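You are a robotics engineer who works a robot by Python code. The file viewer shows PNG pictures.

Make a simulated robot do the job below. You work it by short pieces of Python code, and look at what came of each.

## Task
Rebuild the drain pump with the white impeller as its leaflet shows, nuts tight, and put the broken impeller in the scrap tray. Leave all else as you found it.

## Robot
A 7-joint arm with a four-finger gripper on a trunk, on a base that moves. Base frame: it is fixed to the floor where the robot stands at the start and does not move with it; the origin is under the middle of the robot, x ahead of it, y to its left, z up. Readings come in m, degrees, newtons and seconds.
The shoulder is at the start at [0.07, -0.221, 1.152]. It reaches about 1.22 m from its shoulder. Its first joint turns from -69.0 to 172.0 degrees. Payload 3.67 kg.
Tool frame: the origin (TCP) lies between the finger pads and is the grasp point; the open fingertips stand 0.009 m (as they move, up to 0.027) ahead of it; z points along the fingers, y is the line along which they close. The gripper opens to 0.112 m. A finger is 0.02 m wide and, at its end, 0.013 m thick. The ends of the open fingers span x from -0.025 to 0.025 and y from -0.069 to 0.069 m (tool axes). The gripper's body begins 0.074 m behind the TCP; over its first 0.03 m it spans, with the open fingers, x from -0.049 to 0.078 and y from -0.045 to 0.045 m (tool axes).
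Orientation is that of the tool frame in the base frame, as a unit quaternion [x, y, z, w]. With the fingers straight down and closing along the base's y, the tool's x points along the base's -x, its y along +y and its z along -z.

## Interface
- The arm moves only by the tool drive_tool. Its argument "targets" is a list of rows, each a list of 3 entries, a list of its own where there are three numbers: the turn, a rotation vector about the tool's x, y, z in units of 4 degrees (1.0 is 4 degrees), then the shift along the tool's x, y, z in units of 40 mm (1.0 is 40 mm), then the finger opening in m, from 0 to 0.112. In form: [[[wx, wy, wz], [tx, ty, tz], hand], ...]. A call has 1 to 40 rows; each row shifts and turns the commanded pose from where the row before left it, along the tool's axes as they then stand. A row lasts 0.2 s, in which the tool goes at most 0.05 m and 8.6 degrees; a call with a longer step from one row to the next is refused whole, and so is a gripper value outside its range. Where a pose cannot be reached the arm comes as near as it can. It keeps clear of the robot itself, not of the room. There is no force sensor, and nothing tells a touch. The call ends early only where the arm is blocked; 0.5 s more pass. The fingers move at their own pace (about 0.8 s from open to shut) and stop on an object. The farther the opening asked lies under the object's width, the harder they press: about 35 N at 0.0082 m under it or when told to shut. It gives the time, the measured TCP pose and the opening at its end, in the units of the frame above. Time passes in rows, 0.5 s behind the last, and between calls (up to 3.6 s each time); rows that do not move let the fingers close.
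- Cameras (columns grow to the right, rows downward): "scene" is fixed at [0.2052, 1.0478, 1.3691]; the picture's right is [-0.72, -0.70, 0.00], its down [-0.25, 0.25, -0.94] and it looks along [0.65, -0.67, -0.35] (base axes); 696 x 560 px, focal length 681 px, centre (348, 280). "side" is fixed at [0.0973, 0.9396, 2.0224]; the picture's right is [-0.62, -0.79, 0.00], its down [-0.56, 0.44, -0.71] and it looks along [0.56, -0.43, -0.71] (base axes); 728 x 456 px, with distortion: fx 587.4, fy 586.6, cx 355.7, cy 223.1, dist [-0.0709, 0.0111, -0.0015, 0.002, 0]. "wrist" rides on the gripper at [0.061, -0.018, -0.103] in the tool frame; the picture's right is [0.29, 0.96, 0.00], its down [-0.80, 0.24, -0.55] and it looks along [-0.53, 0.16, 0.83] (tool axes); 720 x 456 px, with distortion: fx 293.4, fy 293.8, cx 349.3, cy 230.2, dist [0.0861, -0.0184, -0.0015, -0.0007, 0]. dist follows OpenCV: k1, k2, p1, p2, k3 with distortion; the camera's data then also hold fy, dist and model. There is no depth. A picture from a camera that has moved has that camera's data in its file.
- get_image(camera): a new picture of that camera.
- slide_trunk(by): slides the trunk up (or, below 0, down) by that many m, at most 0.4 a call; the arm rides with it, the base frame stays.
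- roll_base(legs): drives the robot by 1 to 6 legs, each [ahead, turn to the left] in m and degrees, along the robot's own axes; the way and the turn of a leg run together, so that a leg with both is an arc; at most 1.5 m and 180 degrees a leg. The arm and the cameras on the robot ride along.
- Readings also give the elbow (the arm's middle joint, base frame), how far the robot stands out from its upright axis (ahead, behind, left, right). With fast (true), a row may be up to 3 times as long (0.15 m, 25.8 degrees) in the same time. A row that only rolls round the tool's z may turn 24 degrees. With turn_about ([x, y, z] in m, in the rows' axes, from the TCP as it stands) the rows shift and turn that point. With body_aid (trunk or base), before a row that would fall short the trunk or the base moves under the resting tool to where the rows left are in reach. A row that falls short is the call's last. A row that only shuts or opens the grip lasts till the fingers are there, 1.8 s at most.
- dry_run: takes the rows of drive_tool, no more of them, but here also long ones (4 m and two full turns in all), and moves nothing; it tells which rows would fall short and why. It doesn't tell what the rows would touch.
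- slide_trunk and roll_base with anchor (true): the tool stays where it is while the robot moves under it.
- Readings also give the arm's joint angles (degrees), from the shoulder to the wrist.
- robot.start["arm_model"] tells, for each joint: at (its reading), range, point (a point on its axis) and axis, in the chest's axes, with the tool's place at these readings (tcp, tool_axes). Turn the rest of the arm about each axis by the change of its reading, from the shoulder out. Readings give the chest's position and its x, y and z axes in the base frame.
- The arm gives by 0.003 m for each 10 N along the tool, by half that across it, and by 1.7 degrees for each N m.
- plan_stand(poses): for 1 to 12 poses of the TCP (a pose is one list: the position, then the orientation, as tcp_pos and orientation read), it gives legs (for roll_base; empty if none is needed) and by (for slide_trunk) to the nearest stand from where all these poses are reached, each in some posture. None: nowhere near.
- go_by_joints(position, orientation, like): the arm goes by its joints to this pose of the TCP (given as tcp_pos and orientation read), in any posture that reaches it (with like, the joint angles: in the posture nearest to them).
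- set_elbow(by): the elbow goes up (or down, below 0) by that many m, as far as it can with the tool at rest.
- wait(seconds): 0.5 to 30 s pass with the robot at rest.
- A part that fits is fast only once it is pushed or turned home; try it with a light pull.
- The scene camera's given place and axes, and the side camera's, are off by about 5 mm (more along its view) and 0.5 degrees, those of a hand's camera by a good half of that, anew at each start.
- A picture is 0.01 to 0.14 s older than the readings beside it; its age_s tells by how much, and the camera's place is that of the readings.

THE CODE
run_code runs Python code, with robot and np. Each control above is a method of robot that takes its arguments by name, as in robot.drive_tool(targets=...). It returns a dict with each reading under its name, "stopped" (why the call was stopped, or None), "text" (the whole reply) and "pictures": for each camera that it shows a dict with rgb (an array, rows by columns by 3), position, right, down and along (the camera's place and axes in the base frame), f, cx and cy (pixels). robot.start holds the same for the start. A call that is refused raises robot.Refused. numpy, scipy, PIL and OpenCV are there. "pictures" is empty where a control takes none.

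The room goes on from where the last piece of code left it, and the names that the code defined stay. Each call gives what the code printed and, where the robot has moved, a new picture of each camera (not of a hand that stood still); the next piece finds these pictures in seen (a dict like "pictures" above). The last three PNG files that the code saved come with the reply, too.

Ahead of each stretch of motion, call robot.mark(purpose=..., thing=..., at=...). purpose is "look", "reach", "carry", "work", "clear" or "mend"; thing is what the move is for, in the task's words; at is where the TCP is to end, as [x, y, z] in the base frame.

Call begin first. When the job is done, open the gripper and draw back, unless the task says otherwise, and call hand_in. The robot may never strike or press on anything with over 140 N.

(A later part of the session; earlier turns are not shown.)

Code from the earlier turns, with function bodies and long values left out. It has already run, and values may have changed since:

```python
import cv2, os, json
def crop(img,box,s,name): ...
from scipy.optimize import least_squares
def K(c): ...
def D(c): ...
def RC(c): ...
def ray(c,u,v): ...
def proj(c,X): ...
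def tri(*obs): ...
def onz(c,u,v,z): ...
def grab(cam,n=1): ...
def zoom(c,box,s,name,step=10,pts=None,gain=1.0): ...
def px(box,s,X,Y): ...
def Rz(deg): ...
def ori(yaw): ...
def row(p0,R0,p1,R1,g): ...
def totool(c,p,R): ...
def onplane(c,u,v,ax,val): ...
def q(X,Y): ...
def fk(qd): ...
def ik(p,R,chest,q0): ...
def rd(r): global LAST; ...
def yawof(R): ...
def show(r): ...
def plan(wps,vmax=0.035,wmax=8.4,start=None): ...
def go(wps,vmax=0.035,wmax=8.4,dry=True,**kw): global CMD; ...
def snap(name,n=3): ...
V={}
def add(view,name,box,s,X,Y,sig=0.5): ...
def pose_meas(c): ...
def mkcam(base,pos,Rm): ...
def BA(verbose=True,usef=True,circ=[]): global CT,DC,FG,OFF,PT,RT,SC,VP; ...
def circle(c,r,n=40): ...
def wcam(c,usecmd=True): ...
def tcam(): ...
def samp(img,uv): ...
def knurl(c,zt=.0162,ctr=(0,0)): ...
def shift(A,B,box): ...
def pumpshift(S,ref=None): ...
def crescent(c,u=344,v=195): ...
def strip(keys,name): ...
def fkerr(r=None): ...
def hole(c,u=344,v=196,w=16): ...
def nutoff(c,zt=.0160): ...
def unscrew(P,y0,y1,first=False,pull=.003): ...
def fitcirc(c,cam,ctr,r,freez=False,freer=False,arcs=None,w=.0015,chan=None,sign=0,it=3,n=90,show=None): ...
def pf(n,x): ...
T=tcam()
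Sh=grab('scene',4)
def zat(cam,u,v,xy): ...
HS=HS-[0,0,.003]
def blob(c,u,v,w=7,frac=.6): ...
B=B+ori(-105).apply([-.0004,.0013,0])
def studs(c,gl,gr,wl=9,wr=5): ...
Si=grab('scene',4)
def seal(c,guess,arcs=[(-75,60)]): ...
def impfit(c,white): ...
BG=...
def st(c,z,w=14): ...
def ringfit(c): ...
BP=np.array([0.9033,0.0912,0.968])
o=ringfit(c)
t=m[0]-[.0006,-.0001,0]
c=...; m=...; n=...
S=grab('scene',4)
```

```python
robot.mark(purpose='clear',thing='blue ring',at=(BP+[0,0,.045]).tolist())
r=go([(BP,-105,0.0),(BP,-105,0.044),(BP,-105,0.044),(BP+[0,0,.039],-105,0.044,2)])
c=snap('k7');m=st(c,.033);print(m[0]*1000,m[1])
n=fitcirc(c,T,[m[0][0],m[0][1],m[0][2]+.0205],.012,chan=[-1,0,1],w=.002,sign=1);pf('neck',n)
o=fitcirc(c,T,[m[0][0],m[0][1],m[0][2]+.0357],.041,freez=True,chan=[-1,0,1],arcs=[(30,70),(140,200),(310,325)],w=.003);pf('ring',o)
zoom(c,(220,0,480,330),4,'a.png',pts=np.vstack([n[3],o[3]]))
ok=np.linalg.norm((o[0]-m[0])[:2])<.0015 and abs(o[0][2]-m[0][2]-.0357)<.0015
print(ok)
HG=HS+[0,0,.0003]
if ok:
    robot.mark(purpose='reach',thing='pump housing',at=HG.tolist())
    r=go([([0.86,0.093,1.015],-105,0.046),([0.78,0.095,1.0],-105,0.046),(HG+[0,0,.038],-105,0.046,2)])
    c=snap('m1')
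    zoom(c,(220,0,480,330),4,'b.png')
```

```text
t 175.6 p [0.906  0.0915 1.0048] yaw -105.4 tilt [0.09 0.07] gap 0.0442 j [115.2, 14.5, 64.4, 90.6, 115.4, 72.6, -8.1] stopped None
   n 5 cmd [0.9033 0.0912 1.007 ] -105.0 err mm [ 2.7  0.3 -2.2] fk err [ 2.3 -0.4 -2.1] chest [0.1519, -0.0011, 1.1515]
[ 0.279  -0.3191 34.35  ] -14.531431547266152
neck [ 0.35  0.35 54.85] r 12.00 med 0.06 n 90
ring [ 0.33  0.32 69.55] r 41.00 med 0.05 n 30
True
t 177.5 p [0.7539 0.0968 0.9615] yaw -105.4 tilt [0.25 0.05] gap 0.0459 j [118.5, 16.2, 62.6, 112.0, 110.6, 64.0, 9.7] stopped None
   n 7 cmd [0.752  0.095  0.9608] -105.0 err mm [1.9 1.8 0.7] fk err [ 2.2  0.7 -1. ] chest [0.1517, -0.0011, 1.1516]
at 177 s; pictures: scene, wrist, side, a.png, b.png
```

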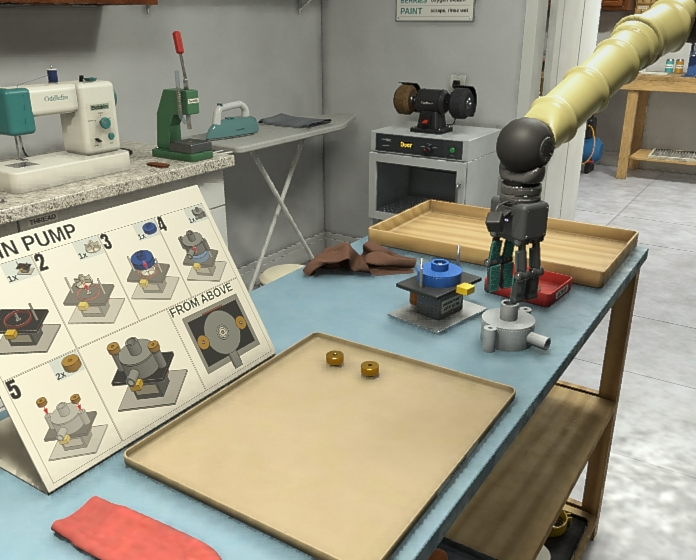

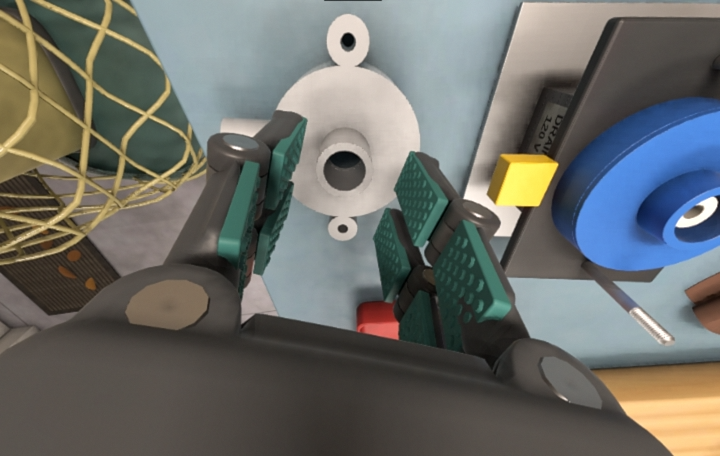

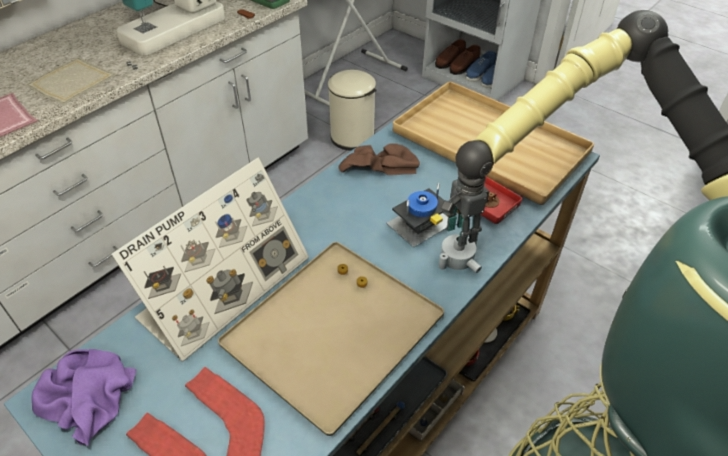

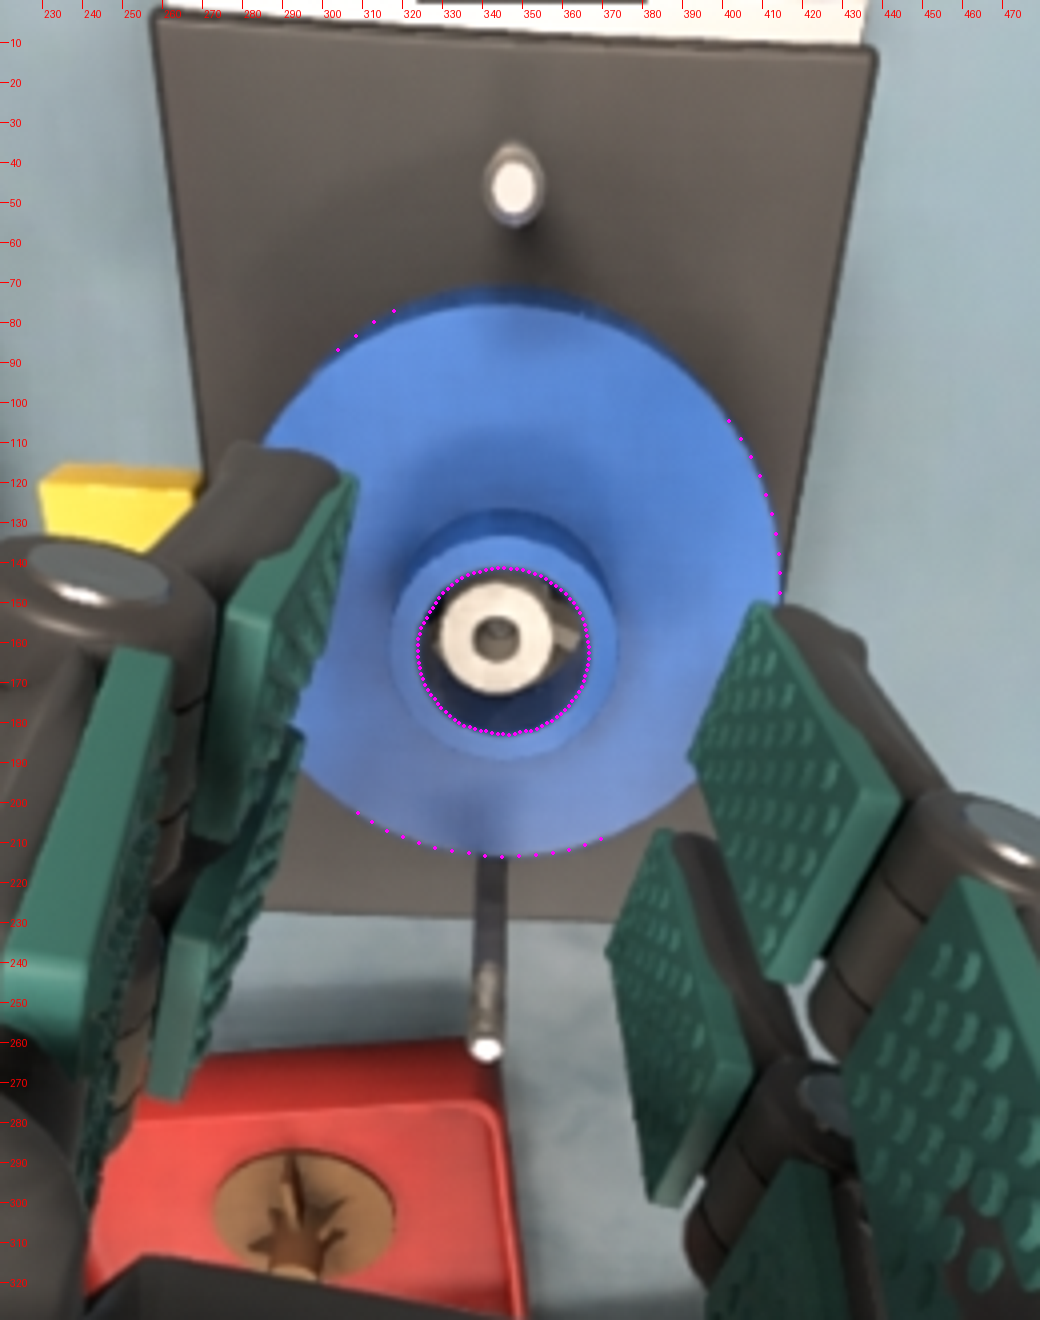

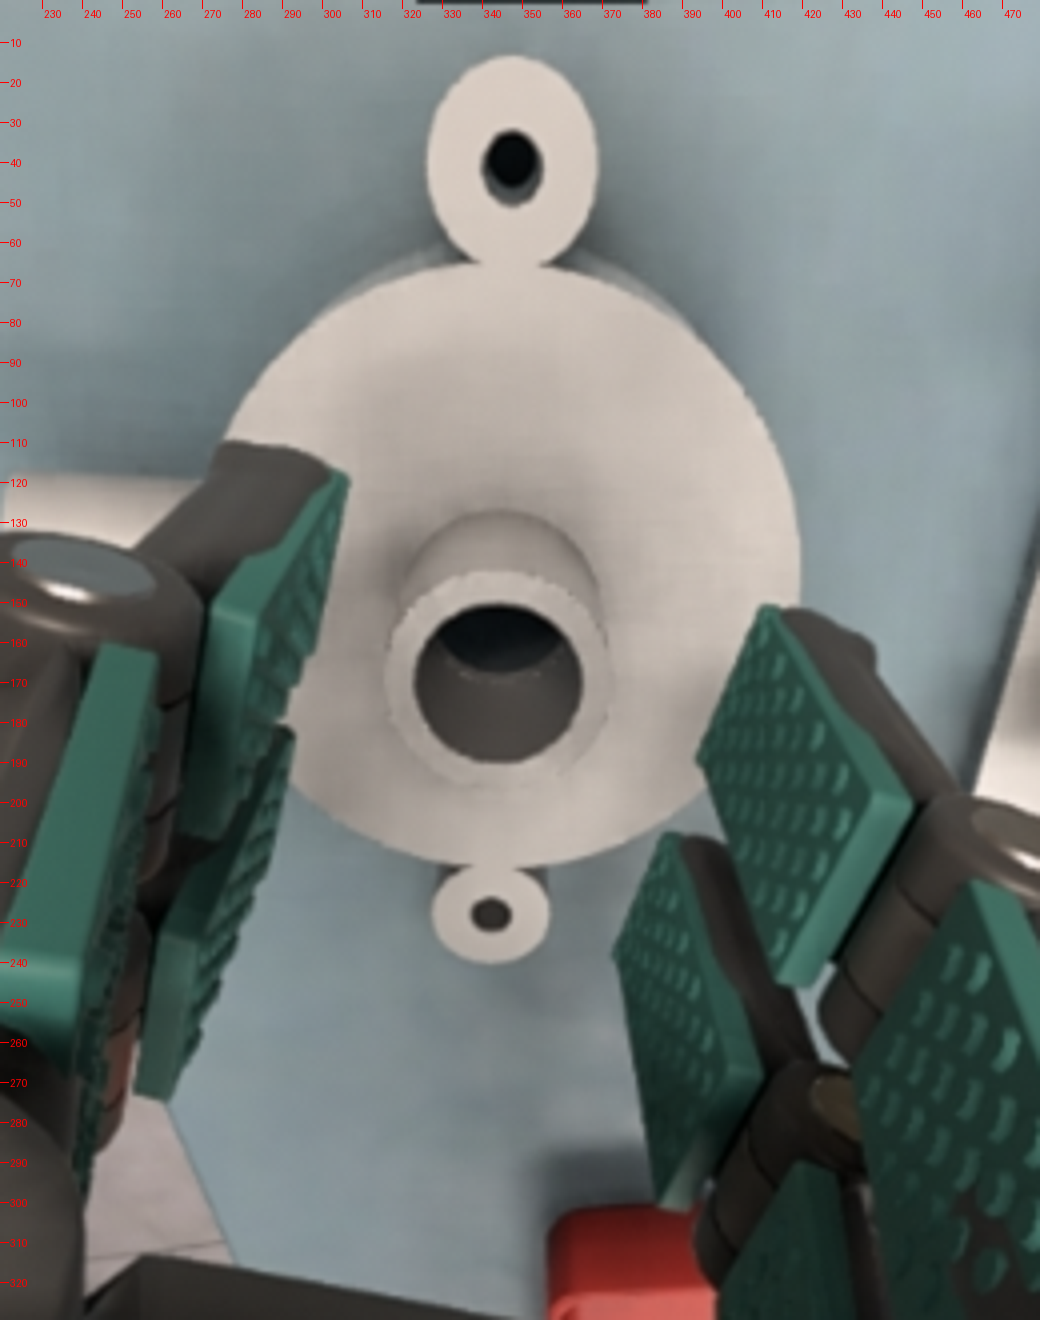

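```python
def lugs(c,z,ctr=(0,0)):
    for it in range(2):
        a=fitcirc(c,T,[ctr[0]+.0525,ctr[1]-.0137,z],.0104,arcs=[(200,140)],w=.003,sign=-1)
        b=fitcirc(c,T,[ctr[0]-.0525,ctr[1]+.0137,z],.0038,w=.0022,sign=1)
        ah=fitcirc(c,T,a[0],.0038,w=.001,sign=1)
        dd=np.linalg.norm(a[0]-b[0]);z=CT[2]+(z-CT[2])*.1085/dd;ctr=(a[0]+b[0])[:2]/2
    d=a[0]-b[0]
    return (a[0]+b[0])/2,np.degrees(np.arctan2(d[1],d[0])),a,b,ah
for k,z in[('h6',.031),('m1',.069)]:
    L=lugs(V[k],z);print(k,L[0]*1000,L[1]);pf('a',L[2]);pf('b',L[3]);pf('ah',L[4])
t=L[0].copy()
HG=HG+ori(-105).apply([t[0]*.7,t[1]*.7,0])-[0,0,max(-.002,min(.002,t[2]-.038-.0315))];print(HG)
if np.linalg.norm(t[:2])<.003:
    robot.mark(purpose='reach',thing='pump housing',at=HG.tolist())
    r=go([(HG+[0,0,.018],-105,0.046),(HG,-105,0.046,2)])
    c=snap('m2');L=lugs(c,.0315);print(L[0]*1000,L[1]);t=L[0].copy();t[2]=0
    if np.linalg.norm(t)<.003:
        w=[]
        if np.linalg.norm(t)>.0008: HG=HG+ori(-105).apply(t*.8);w=[(HG,-105,0.038)]
        r=go(w+[(HG,-105,0.0)])
        c=snap('m3');L=lugs(c,.0315);print(L[0]*1000,L[1])
zoom(c,(220,0,480,330),4,'a.png',pts=np.vstack([L[2][3],L[3][3],L[4][3]]))
```

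```text
h6 [ 1.0831  0.0835 32.1802] -14.463850099121682
a [ 53.81 -13.52  32.18] r 10.40 med 0.05 n 69
b [-51.65  13.68  32.18] r 3.80 med 0.14 n 90
ah [ 53.83 -13.53  32.18] r 3.80 med 0.06 n 90
m1 [ 0.537  -0.4401 71.0218] -14.568987624099263
a [ 53.19 -14.13  71.02] r 10.40 med 0.05 n 76
b [-52.12  13.25  71.02] r 3.80 med 0.26 n 90
ah [ 53.11 -14.08  71.02] r 3.80 med 0.12 n 90
[0.7518 0.0954 0.9213]
t 178.5 p [0.7537 0.0969 0.9185] yaw -105.4 tilt [0. 0.] gap 0.0459 j [116.1, 15.1, 60.4, 112.0, 107.6, 61.5, 11.1] stopped None
   n 3 cmd [0.7518 0.0954 0.9213] -105.0 err mm [ 1.9  1.5 -2.8] fk err [ 2.7  0.2 -2.9] chest [0.1522, -0.0011, 1.1516]
[ 0.7492 -0.5253 29.5458] -14.676051988039097
t 179.5 p [0.7531 0.0981 0.9175] yaw -105.4 tilt [0. 0.] gap 0.0271 j [116.1, 15.0, 60.5, 112.0, 107.6, 61.5, 11.1] stopped None
   n 2 cmd [0.7515 0.0961 0.9213] -105.0 err mm [ 1.6  2.  -3.8] fk err [ 2.   0.9 -2.2] chest [0.1518, -0.0012, 1.1516]
[ 0.4843 -0.1307 29.0039] -14.808231262521524
at 180 s; pictures: scene, wrist, side, a.png
```

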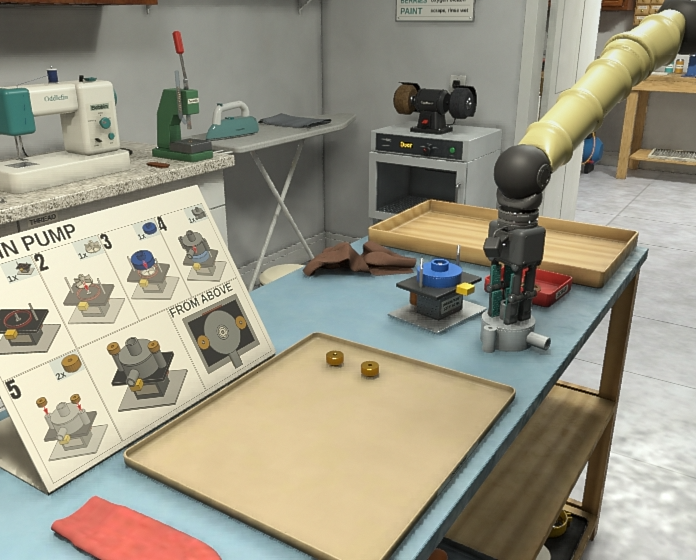

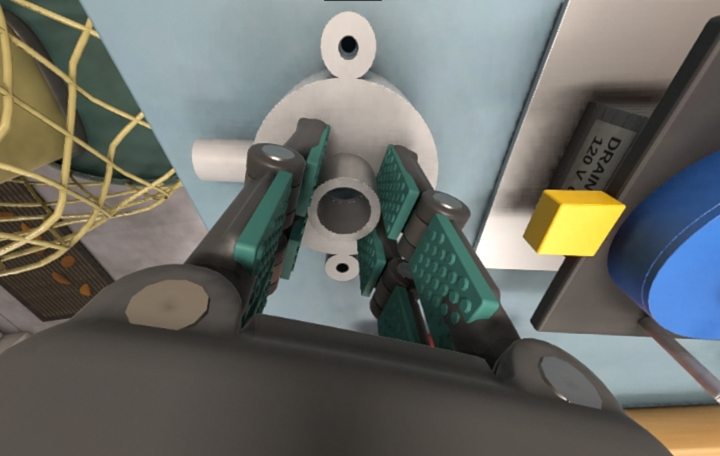

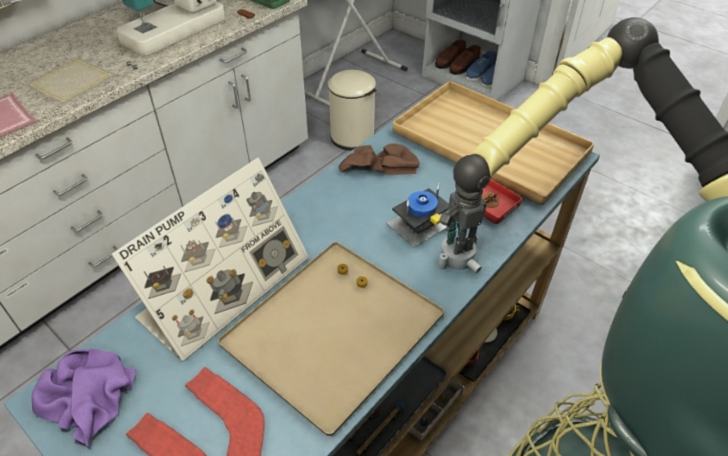

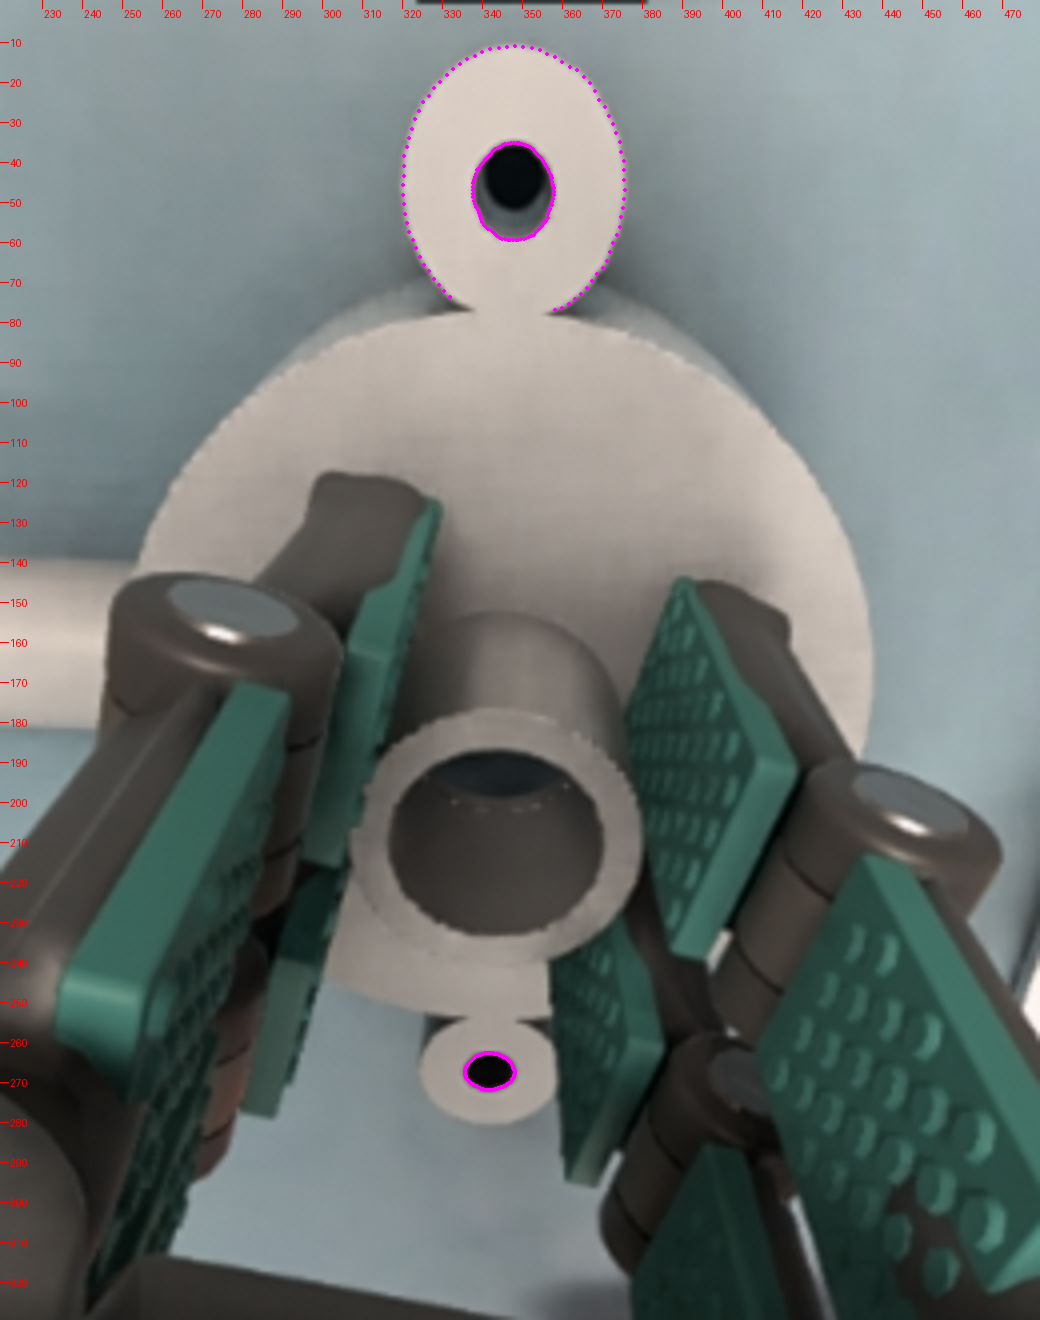

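```python
def p2t(pose,P):
    a=np.radians(pose[3]);P=np.atleast_2d(P)
    return np.c_[pose[0]+P[:,0]*np.cos(a)-P[:,1]*np.sin(a),pose[1]+P[:,0]*np.sin(a)+P[:,1]*np.cos(a),pose[2]+P[:,2]]
DIM=np.array([.0685,.0467,-.0467]);PZ=.056
def plate_edges(c,pose,w=.004,xr=(.030,.064)):
    img=cv2.GaussianBlur(c['rgb'][...,2].astype(float),(0,0),.6);E=[]
    o=np.linspace(-w,w,61)
    for k in range(3):
        for s in (np.linspace(-.043,.043,36) if k==0 else np.linspace(xr[0],xr[1],24)):
            if k==0 and abs(s)<.017: continue
            P=np.c_[DIM[0]+o,s+0*o,PZ+0*o] if k==0 else np.c_[s+0*o,DIM[k]+o*np.sign(DIM[k]),PZ+0*o]
            uv=proj(T,p2t(pose,P))
            if uv[:,1].min()<1: 
                if uv[30,1]<3: continue
            g=np.gradient(samp(img,uv));j=np.argmax(g)
            if j in(0,60):continue
            den=g[j-1]-2*g[j]+g[j+1];dj=.5*(g[j-1]-g[j+1])/den if den else 0
            E.append((k,*(uv[j]+dj*(uv[j+1]-uv[j]))))
    return np.array(E)
def plate_res(E,pose,dim):
    rays=np.array([ray(T,*e[1:])[1] for e in E]);o=T['position'];z=pose[2]+PZ
    P=o+rays*((z-o[2])/rays[:,2])[:,None];a=np.radians(pose[3]);x=P[:,0]-pose[0];y=P[:,1]-pose[1]
    X=x*np.cos(a)+y*np.sin(a);Y=-x*np.sin(a)+y*np.cos(a);k=E[:,0].astype(int)
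    return np.where(k==0,X,Y)*1000-dim[k]*1000
def platepose(c,pose,xr=(.030,.064)):
    pose=np.array(pose,float)
    for w in(.005,.002):
        E=plate_edges(c,pose,w,xr)
        s=least_squares(lambda x:plate_res(E,np.r_[x[:3]/1000,x[3]],DIM),np.r_[pose[:3]*1000,pose[3]],loss='cauchy',f_scale=.15);pose=np.r_[s.x[:3]/1000,s.x[3]]
    return pose,np.median(abs(s.fun)),E
dd=[]
for k,z in[('k7',.034),('k4',.0317),('r1',.031),('j10',.0255),('h1',.058)]:
    m=st(V[k],z);pose=np.r_[m[0],m[1]];E=plate_edges(V[k],pose);rs=plate_res(E,pose,DIM)
    dd.append([np.median(rs[E[:,0]==j]) for j in range(3)]);print(k,(pose*[1000,1000,1000,1]).round(2),np.round(dd[-1],2))
DIM=DIM+np.mean(dd,0)/1000;print(DIM)
for k,z in[('k7',.034),('k4',.0317),('r1',.031),('h1',.058),('h5',.068),('h6',.093),('r5',.07)]:
    p,e,E=platepose(V[k],[0,0,z,-14.5]);print(k,(p*[1000,1000,1000,1]).round(2),round(e,2))
HP=np.array([0.9033,0.0914,0.9885])
robot.mark(purpose='carry',thing='pump housing',at=HP.tolist())
r=go([(HG+[0,0,.05],-105,0.0,2),([0.762,0.095,1.03],-105,0.0),([0.80,0.094,1.068],-105,0.0),([0.89,0.092,1.07],-105,0.0),(HP+[0,0,.066],-105,0.0,2)])
c=snap('m4');L=lugs(c,.029);print('lugs',L[0]*1000,L[1])
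p,e,E=platepose(c,[0,0,.082,-14.5]);print((p*[1000,1000,1000,1]).round(2),round(e,2))
zoom(c,(250,0,450,130),5,'a.png',pts=E[:,1:])
S=grab('scene',4);zoom(S,(405,205,485,300),11,'c.png',gain=1.3);pumpshift(S,Si)
```

```text
k7 [  0.28  -0.32  34.35 -14.53] [-0.17  0.37 -0.02]
k4 [  1.07  -0.21  31.7  -14.51] [-0.1   0.44 -0.07]
r1 [ -1.42  -0.07  31.3  -14.52] [-0.38  0.69  0.36]
j10 [ -1.67   0.32  25.55 -14.49] [-0.37  0.15 -0.07]
h1 [ -2.9    0.83  57.7  -14.78] [-0.65  0.34  0.22]
[ 0.0682  0.0471 -0.0466]
k7 [  0.4   -0.37  34.16 -14.58] 0.05
k4 [  1.25  -0.3   31.36 -14.52] 0.05
r1 [ -1.38   0.22  31.3  -14.52] 0.05
h1 [ -3.18   1.    58.14 -14.83] 0.03
h5 [  0.69   0.92  68.03 -14.45] 0.04
h6 [  0.32  -0.36  93.54 -14.48] 0.05
r5 [  1.23   0.42  69.17 -14.49] 0.04
t 182.1 p [0.9068 0.0919 1.052 ] yaw -105.3 tilt [-0.07  0.09] gap 0.0271 j [117.6, 14.7, 66.2, 89.3, 117.8, 75.9, -9.3] stopped None
   n 11 cmd [0.9033 0.0914 1.0545] -105.0 err mm [ 3.5  0.5 -2.5] fk err [ 3.3 -0.  -1.8] chest [0.1523, -0.0012, 1.1516]
lugs [ 0.0015  0.012  29.6316] -14.841955636066702
[  0.29  -0.99  80.74 -14.55] 0.05
c1 [-0.0132 -1.3647] 0.684 | c2 [ 0.1588 -0.0703] 0.993 | c3 [ 1.3454 -0.2145] 0.83 | yel [0.2374 0.1008] 0.996 | ref [-0.1687  0.2351] 0.928 |
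at 182 s; pictures: scene, wrist, side, a.png, c.png
```

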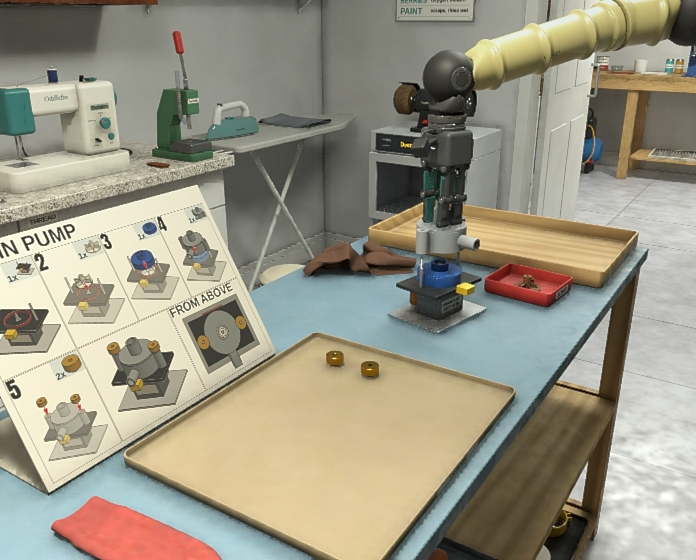

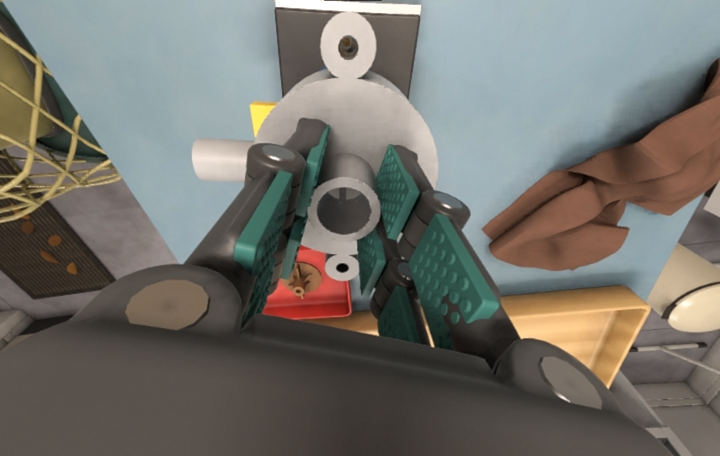

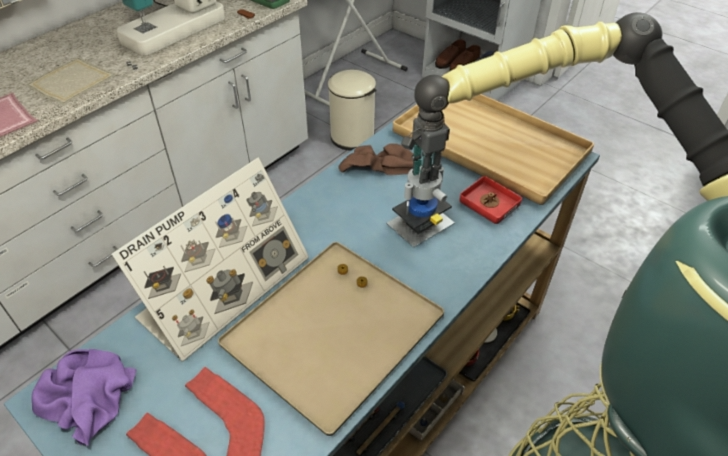

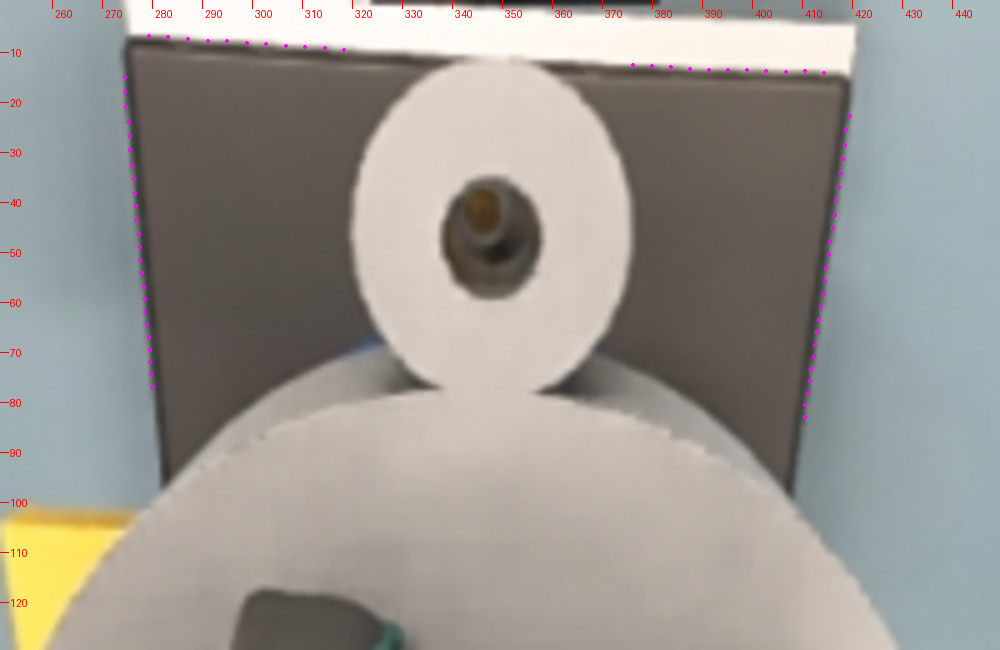

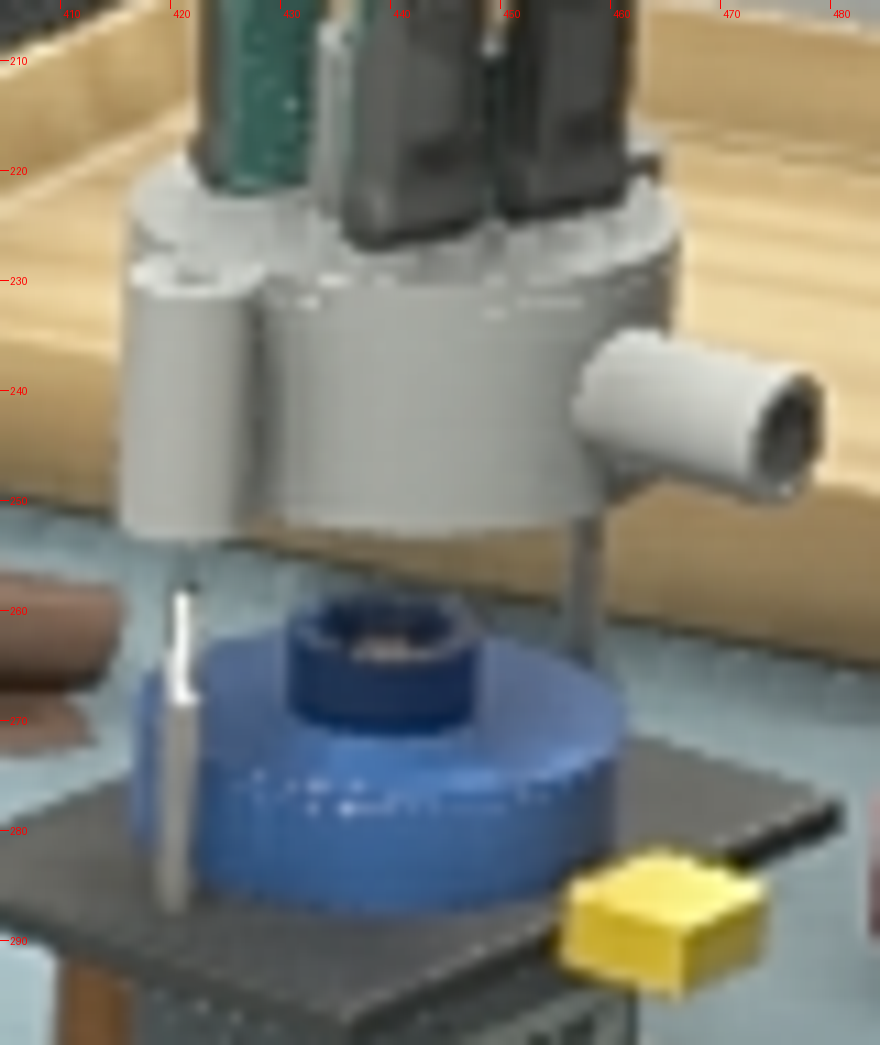

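```python
HP=HP+ori(-105).apply([0,-.0009,0]);YH=-105.3
r=go([(HP+[0,0,.0605],YH,0.0,2)])
c=snap('m5');p,e,E=platepose(c,[0,0,.075,-14.7]);print((p*[1000,1000,1000,1]).round(2),round(e,2))
t=np.array([p[0]-.0003,p[1],0])
zoom(c,(290,0,410,90),8,'a.png',pts=E[:,1:])
if np.linalg.norm(t)<.0008 and abs(p[3]+14.82)<.45:
    robot.mark(purpose='work',thing='pump housing',at=HP.tolist())
    r=go([(HP+[0,0,.051],YH,0.0,3)]);print(fkerr())
    c=snap('m6');p,e,E=platepose(c,[0,0,.066,-14.7]);print((p*[1000,1000,1000,1]).round(2),round(e,2))
    L=lugs(c,.029);print('lugs',L[0]*1000,L[1])
    zoom(c,(290,0,410,90),8,'b.png',pts=E[:,1:])
S=grab('scene',4);zoom(S,(405,205,485,300),11,'c.png',gain=1.3)
```

```text
t 183.0 p [0.9042 0.0923 1.0477] yaw -105.3 tilt [-0.07  0.09] gap 0.0271 j [117.3, 14.7, 66.0, 89.6, 117.5, 75.4, -9.0] stopped None
   n 2 cmd [0.9024 0.0916 1.049 ] -105.3 err mm [ 1.8  0.7 -1.3] fk err [ 2.8  0.1 -2.2] chest [0.1518, -0.0012, 1.1516]
[  0.27   0.2   75.18 -14.59] 0.05
t 183.8 p [0.9057 0.0925 1.0374] yaw -105.3 tilt [-0.07  0.09] gap 0.0271 j [116.8, 14.6, 65.7, 89.8, 117.0, 74.8, -8.8] stopped None
   n 3 cmd [0.9024 0.0916 1.0395] -105.3 err mm [ 3.3  0.9 -2.1] fk err [ 3.1  0.7 -2.3] chest [0.152, -0.0012, 1.1515]
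[ 2.6862  1.4659 -1.1844]
[  0.03  -0.14  66.49 -14.62] 0.05
lugs [ 0.2456 -0.0349 29.0672] -14.865870821445041
at 184 s; pictures: scene, wrist, side, a.png, b.png, c.png
```

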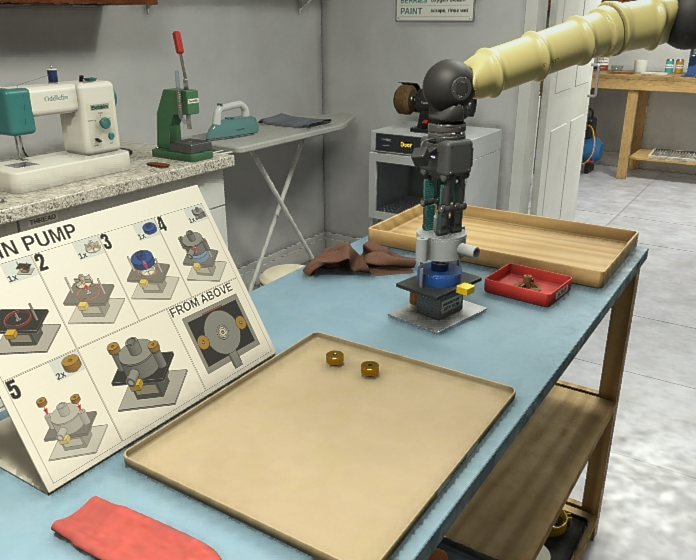

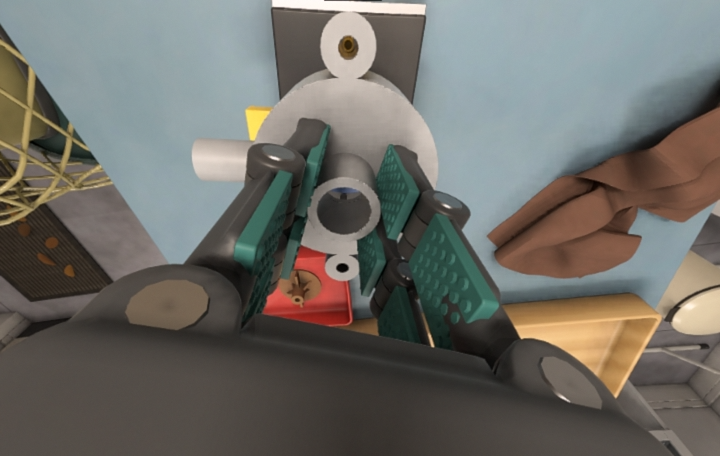

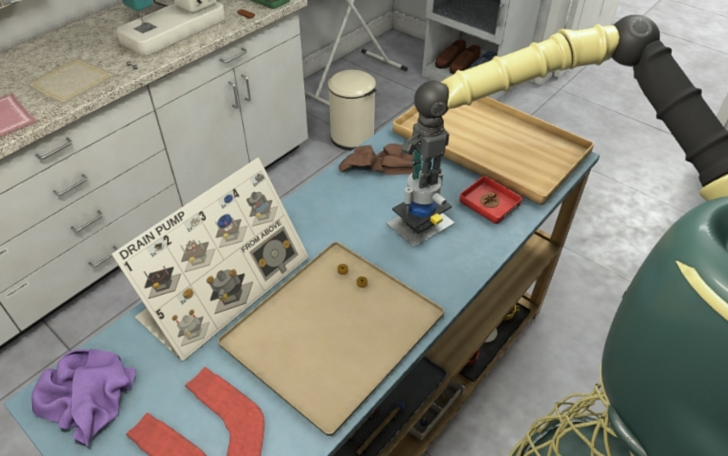

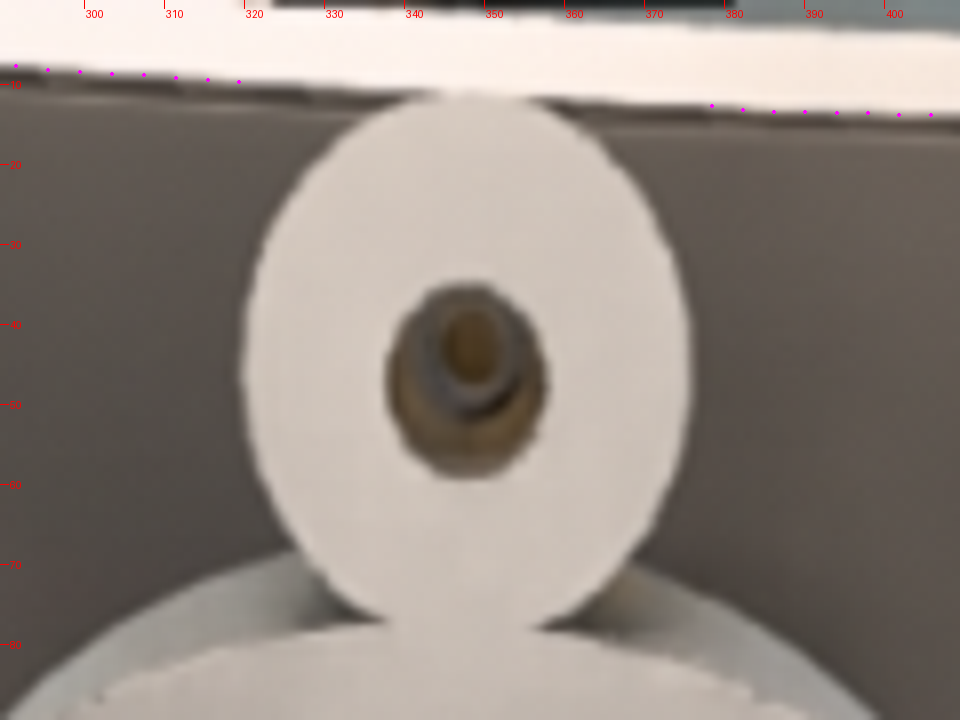

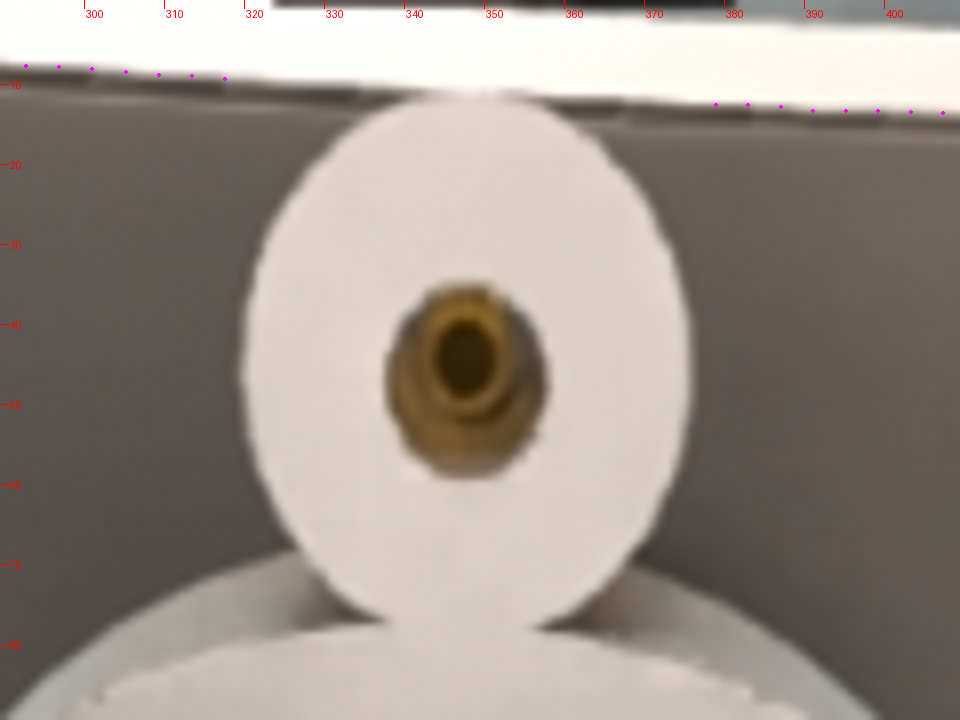

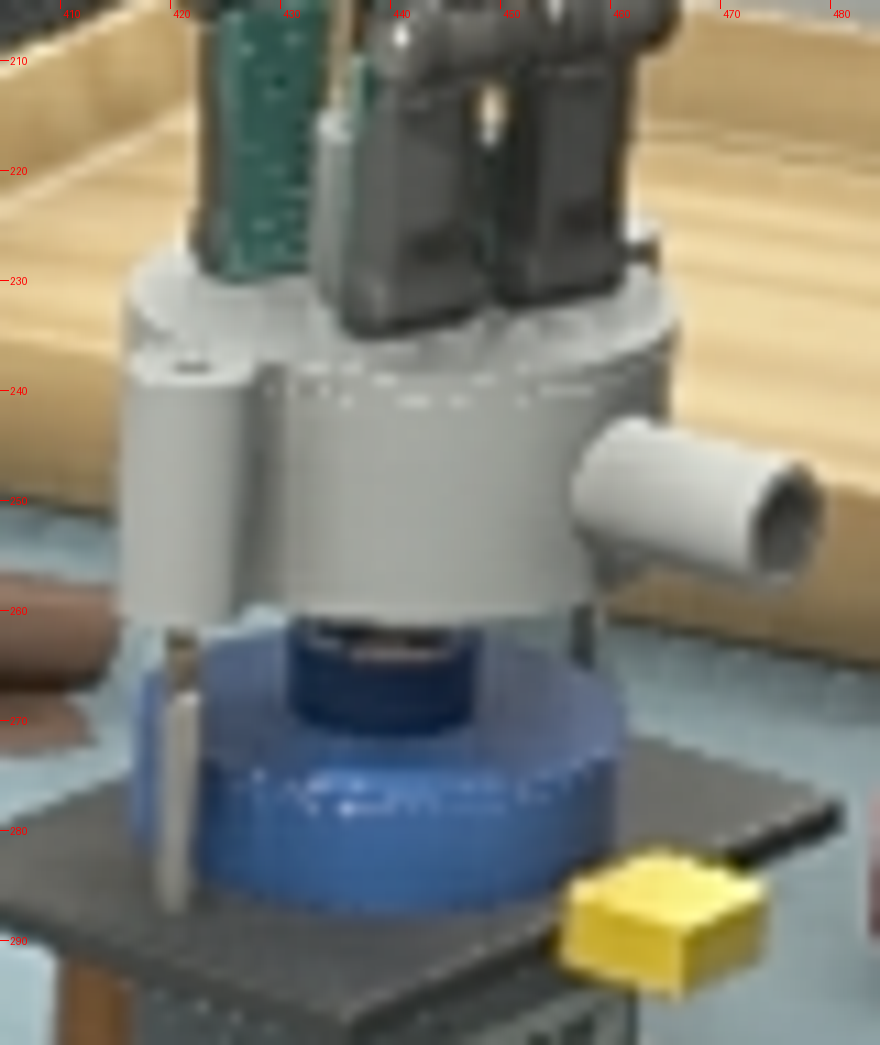

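```python
r=go([(HP+[0,0,.026],YH,0.0,3),(HP+[0,0,.015],YH,0.0,3)]);print(fkerr())
c=snap('m7');p,e,E=platepose(c,[0,0,.0305,-14.7],xr=(.04,.064));print((p*[1000,1000,1000,1]).round(2),round(e,2))
if p[2]<.0325:
    r=go([(HP-[0,0,.004],YH,0.0,4)]);print(fkerr())
    c=snap('m8');p,e,E=platepose(c,[0,0,.015,-14.7],xr=(.04,.064));print((p*[1000,1000,1000,1]).round(2),round(e,2))
    m=st(c,.015);print(m[0]*1000,m[1]);print(st(V['h3'],.018)[0]*1000)
zoom(c,(220,0,480,330),4,'a.png')
S=grab('scene',4);zoom(S,(385,215,495,340),9,'c.png',gain=1.3);pumpshift(S,Sh)
```

```text
t 185.3 p [0.9046 0.0928 1.0017] yaw -105.3 tilt [-0.07  0.09] gap 0.0271 j [115.0, 14.5, 64.4, 90.7, 115.2, 72.4, -8.0] stopped None
   n 6 cmd [0.9024 0.0916 1.0035] -105.3 err mm [ 2.2  1.2 -1.8] fk err [ 2.8 -0.2 -1.5] chest [0.152, -0.0011, 1.1515]
[ 2.3825  0.4125 -0.3515]
[  0.34   0.04  30.62 -14.58] 0.05
t 186.3 p [0.9047 0.0922 0.9872] yaw -105.3 tilt [-0.07  0.09] gap 0.0271 j [114.1, 14.3, 63.8, 90.8, 114.5, 71.5, -7.7] stopped None
   n 4 cmd [0.9024 0.0916 0.9845] -105.3 err mm [2.3 0.6 2.7] fk err [ 3.  -0.3  1.7] chest [0.1518, -0.0011, 1.1514]
[2.6786 0.3565 2.4238]
[  0.5   -0.37  15.22 -14.5 ] 0.05
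[ 0.2918 -0.3718 15.35  ] -14.557672342281366
[ 1.0068  0.62   18.    ]
c1 [-0.0161  0.0396] 0.999 | c2 [ 0.0674 -0.103 ] 0.996 | c3 [0.0679 0.0458] 0.994 | yel [ 0.0936 -0.0804] 0.994 | ref [-0.037   0.0828] 0.957 |
at 186 s; pictures: scene, wrist, side, a.png, c.png
```

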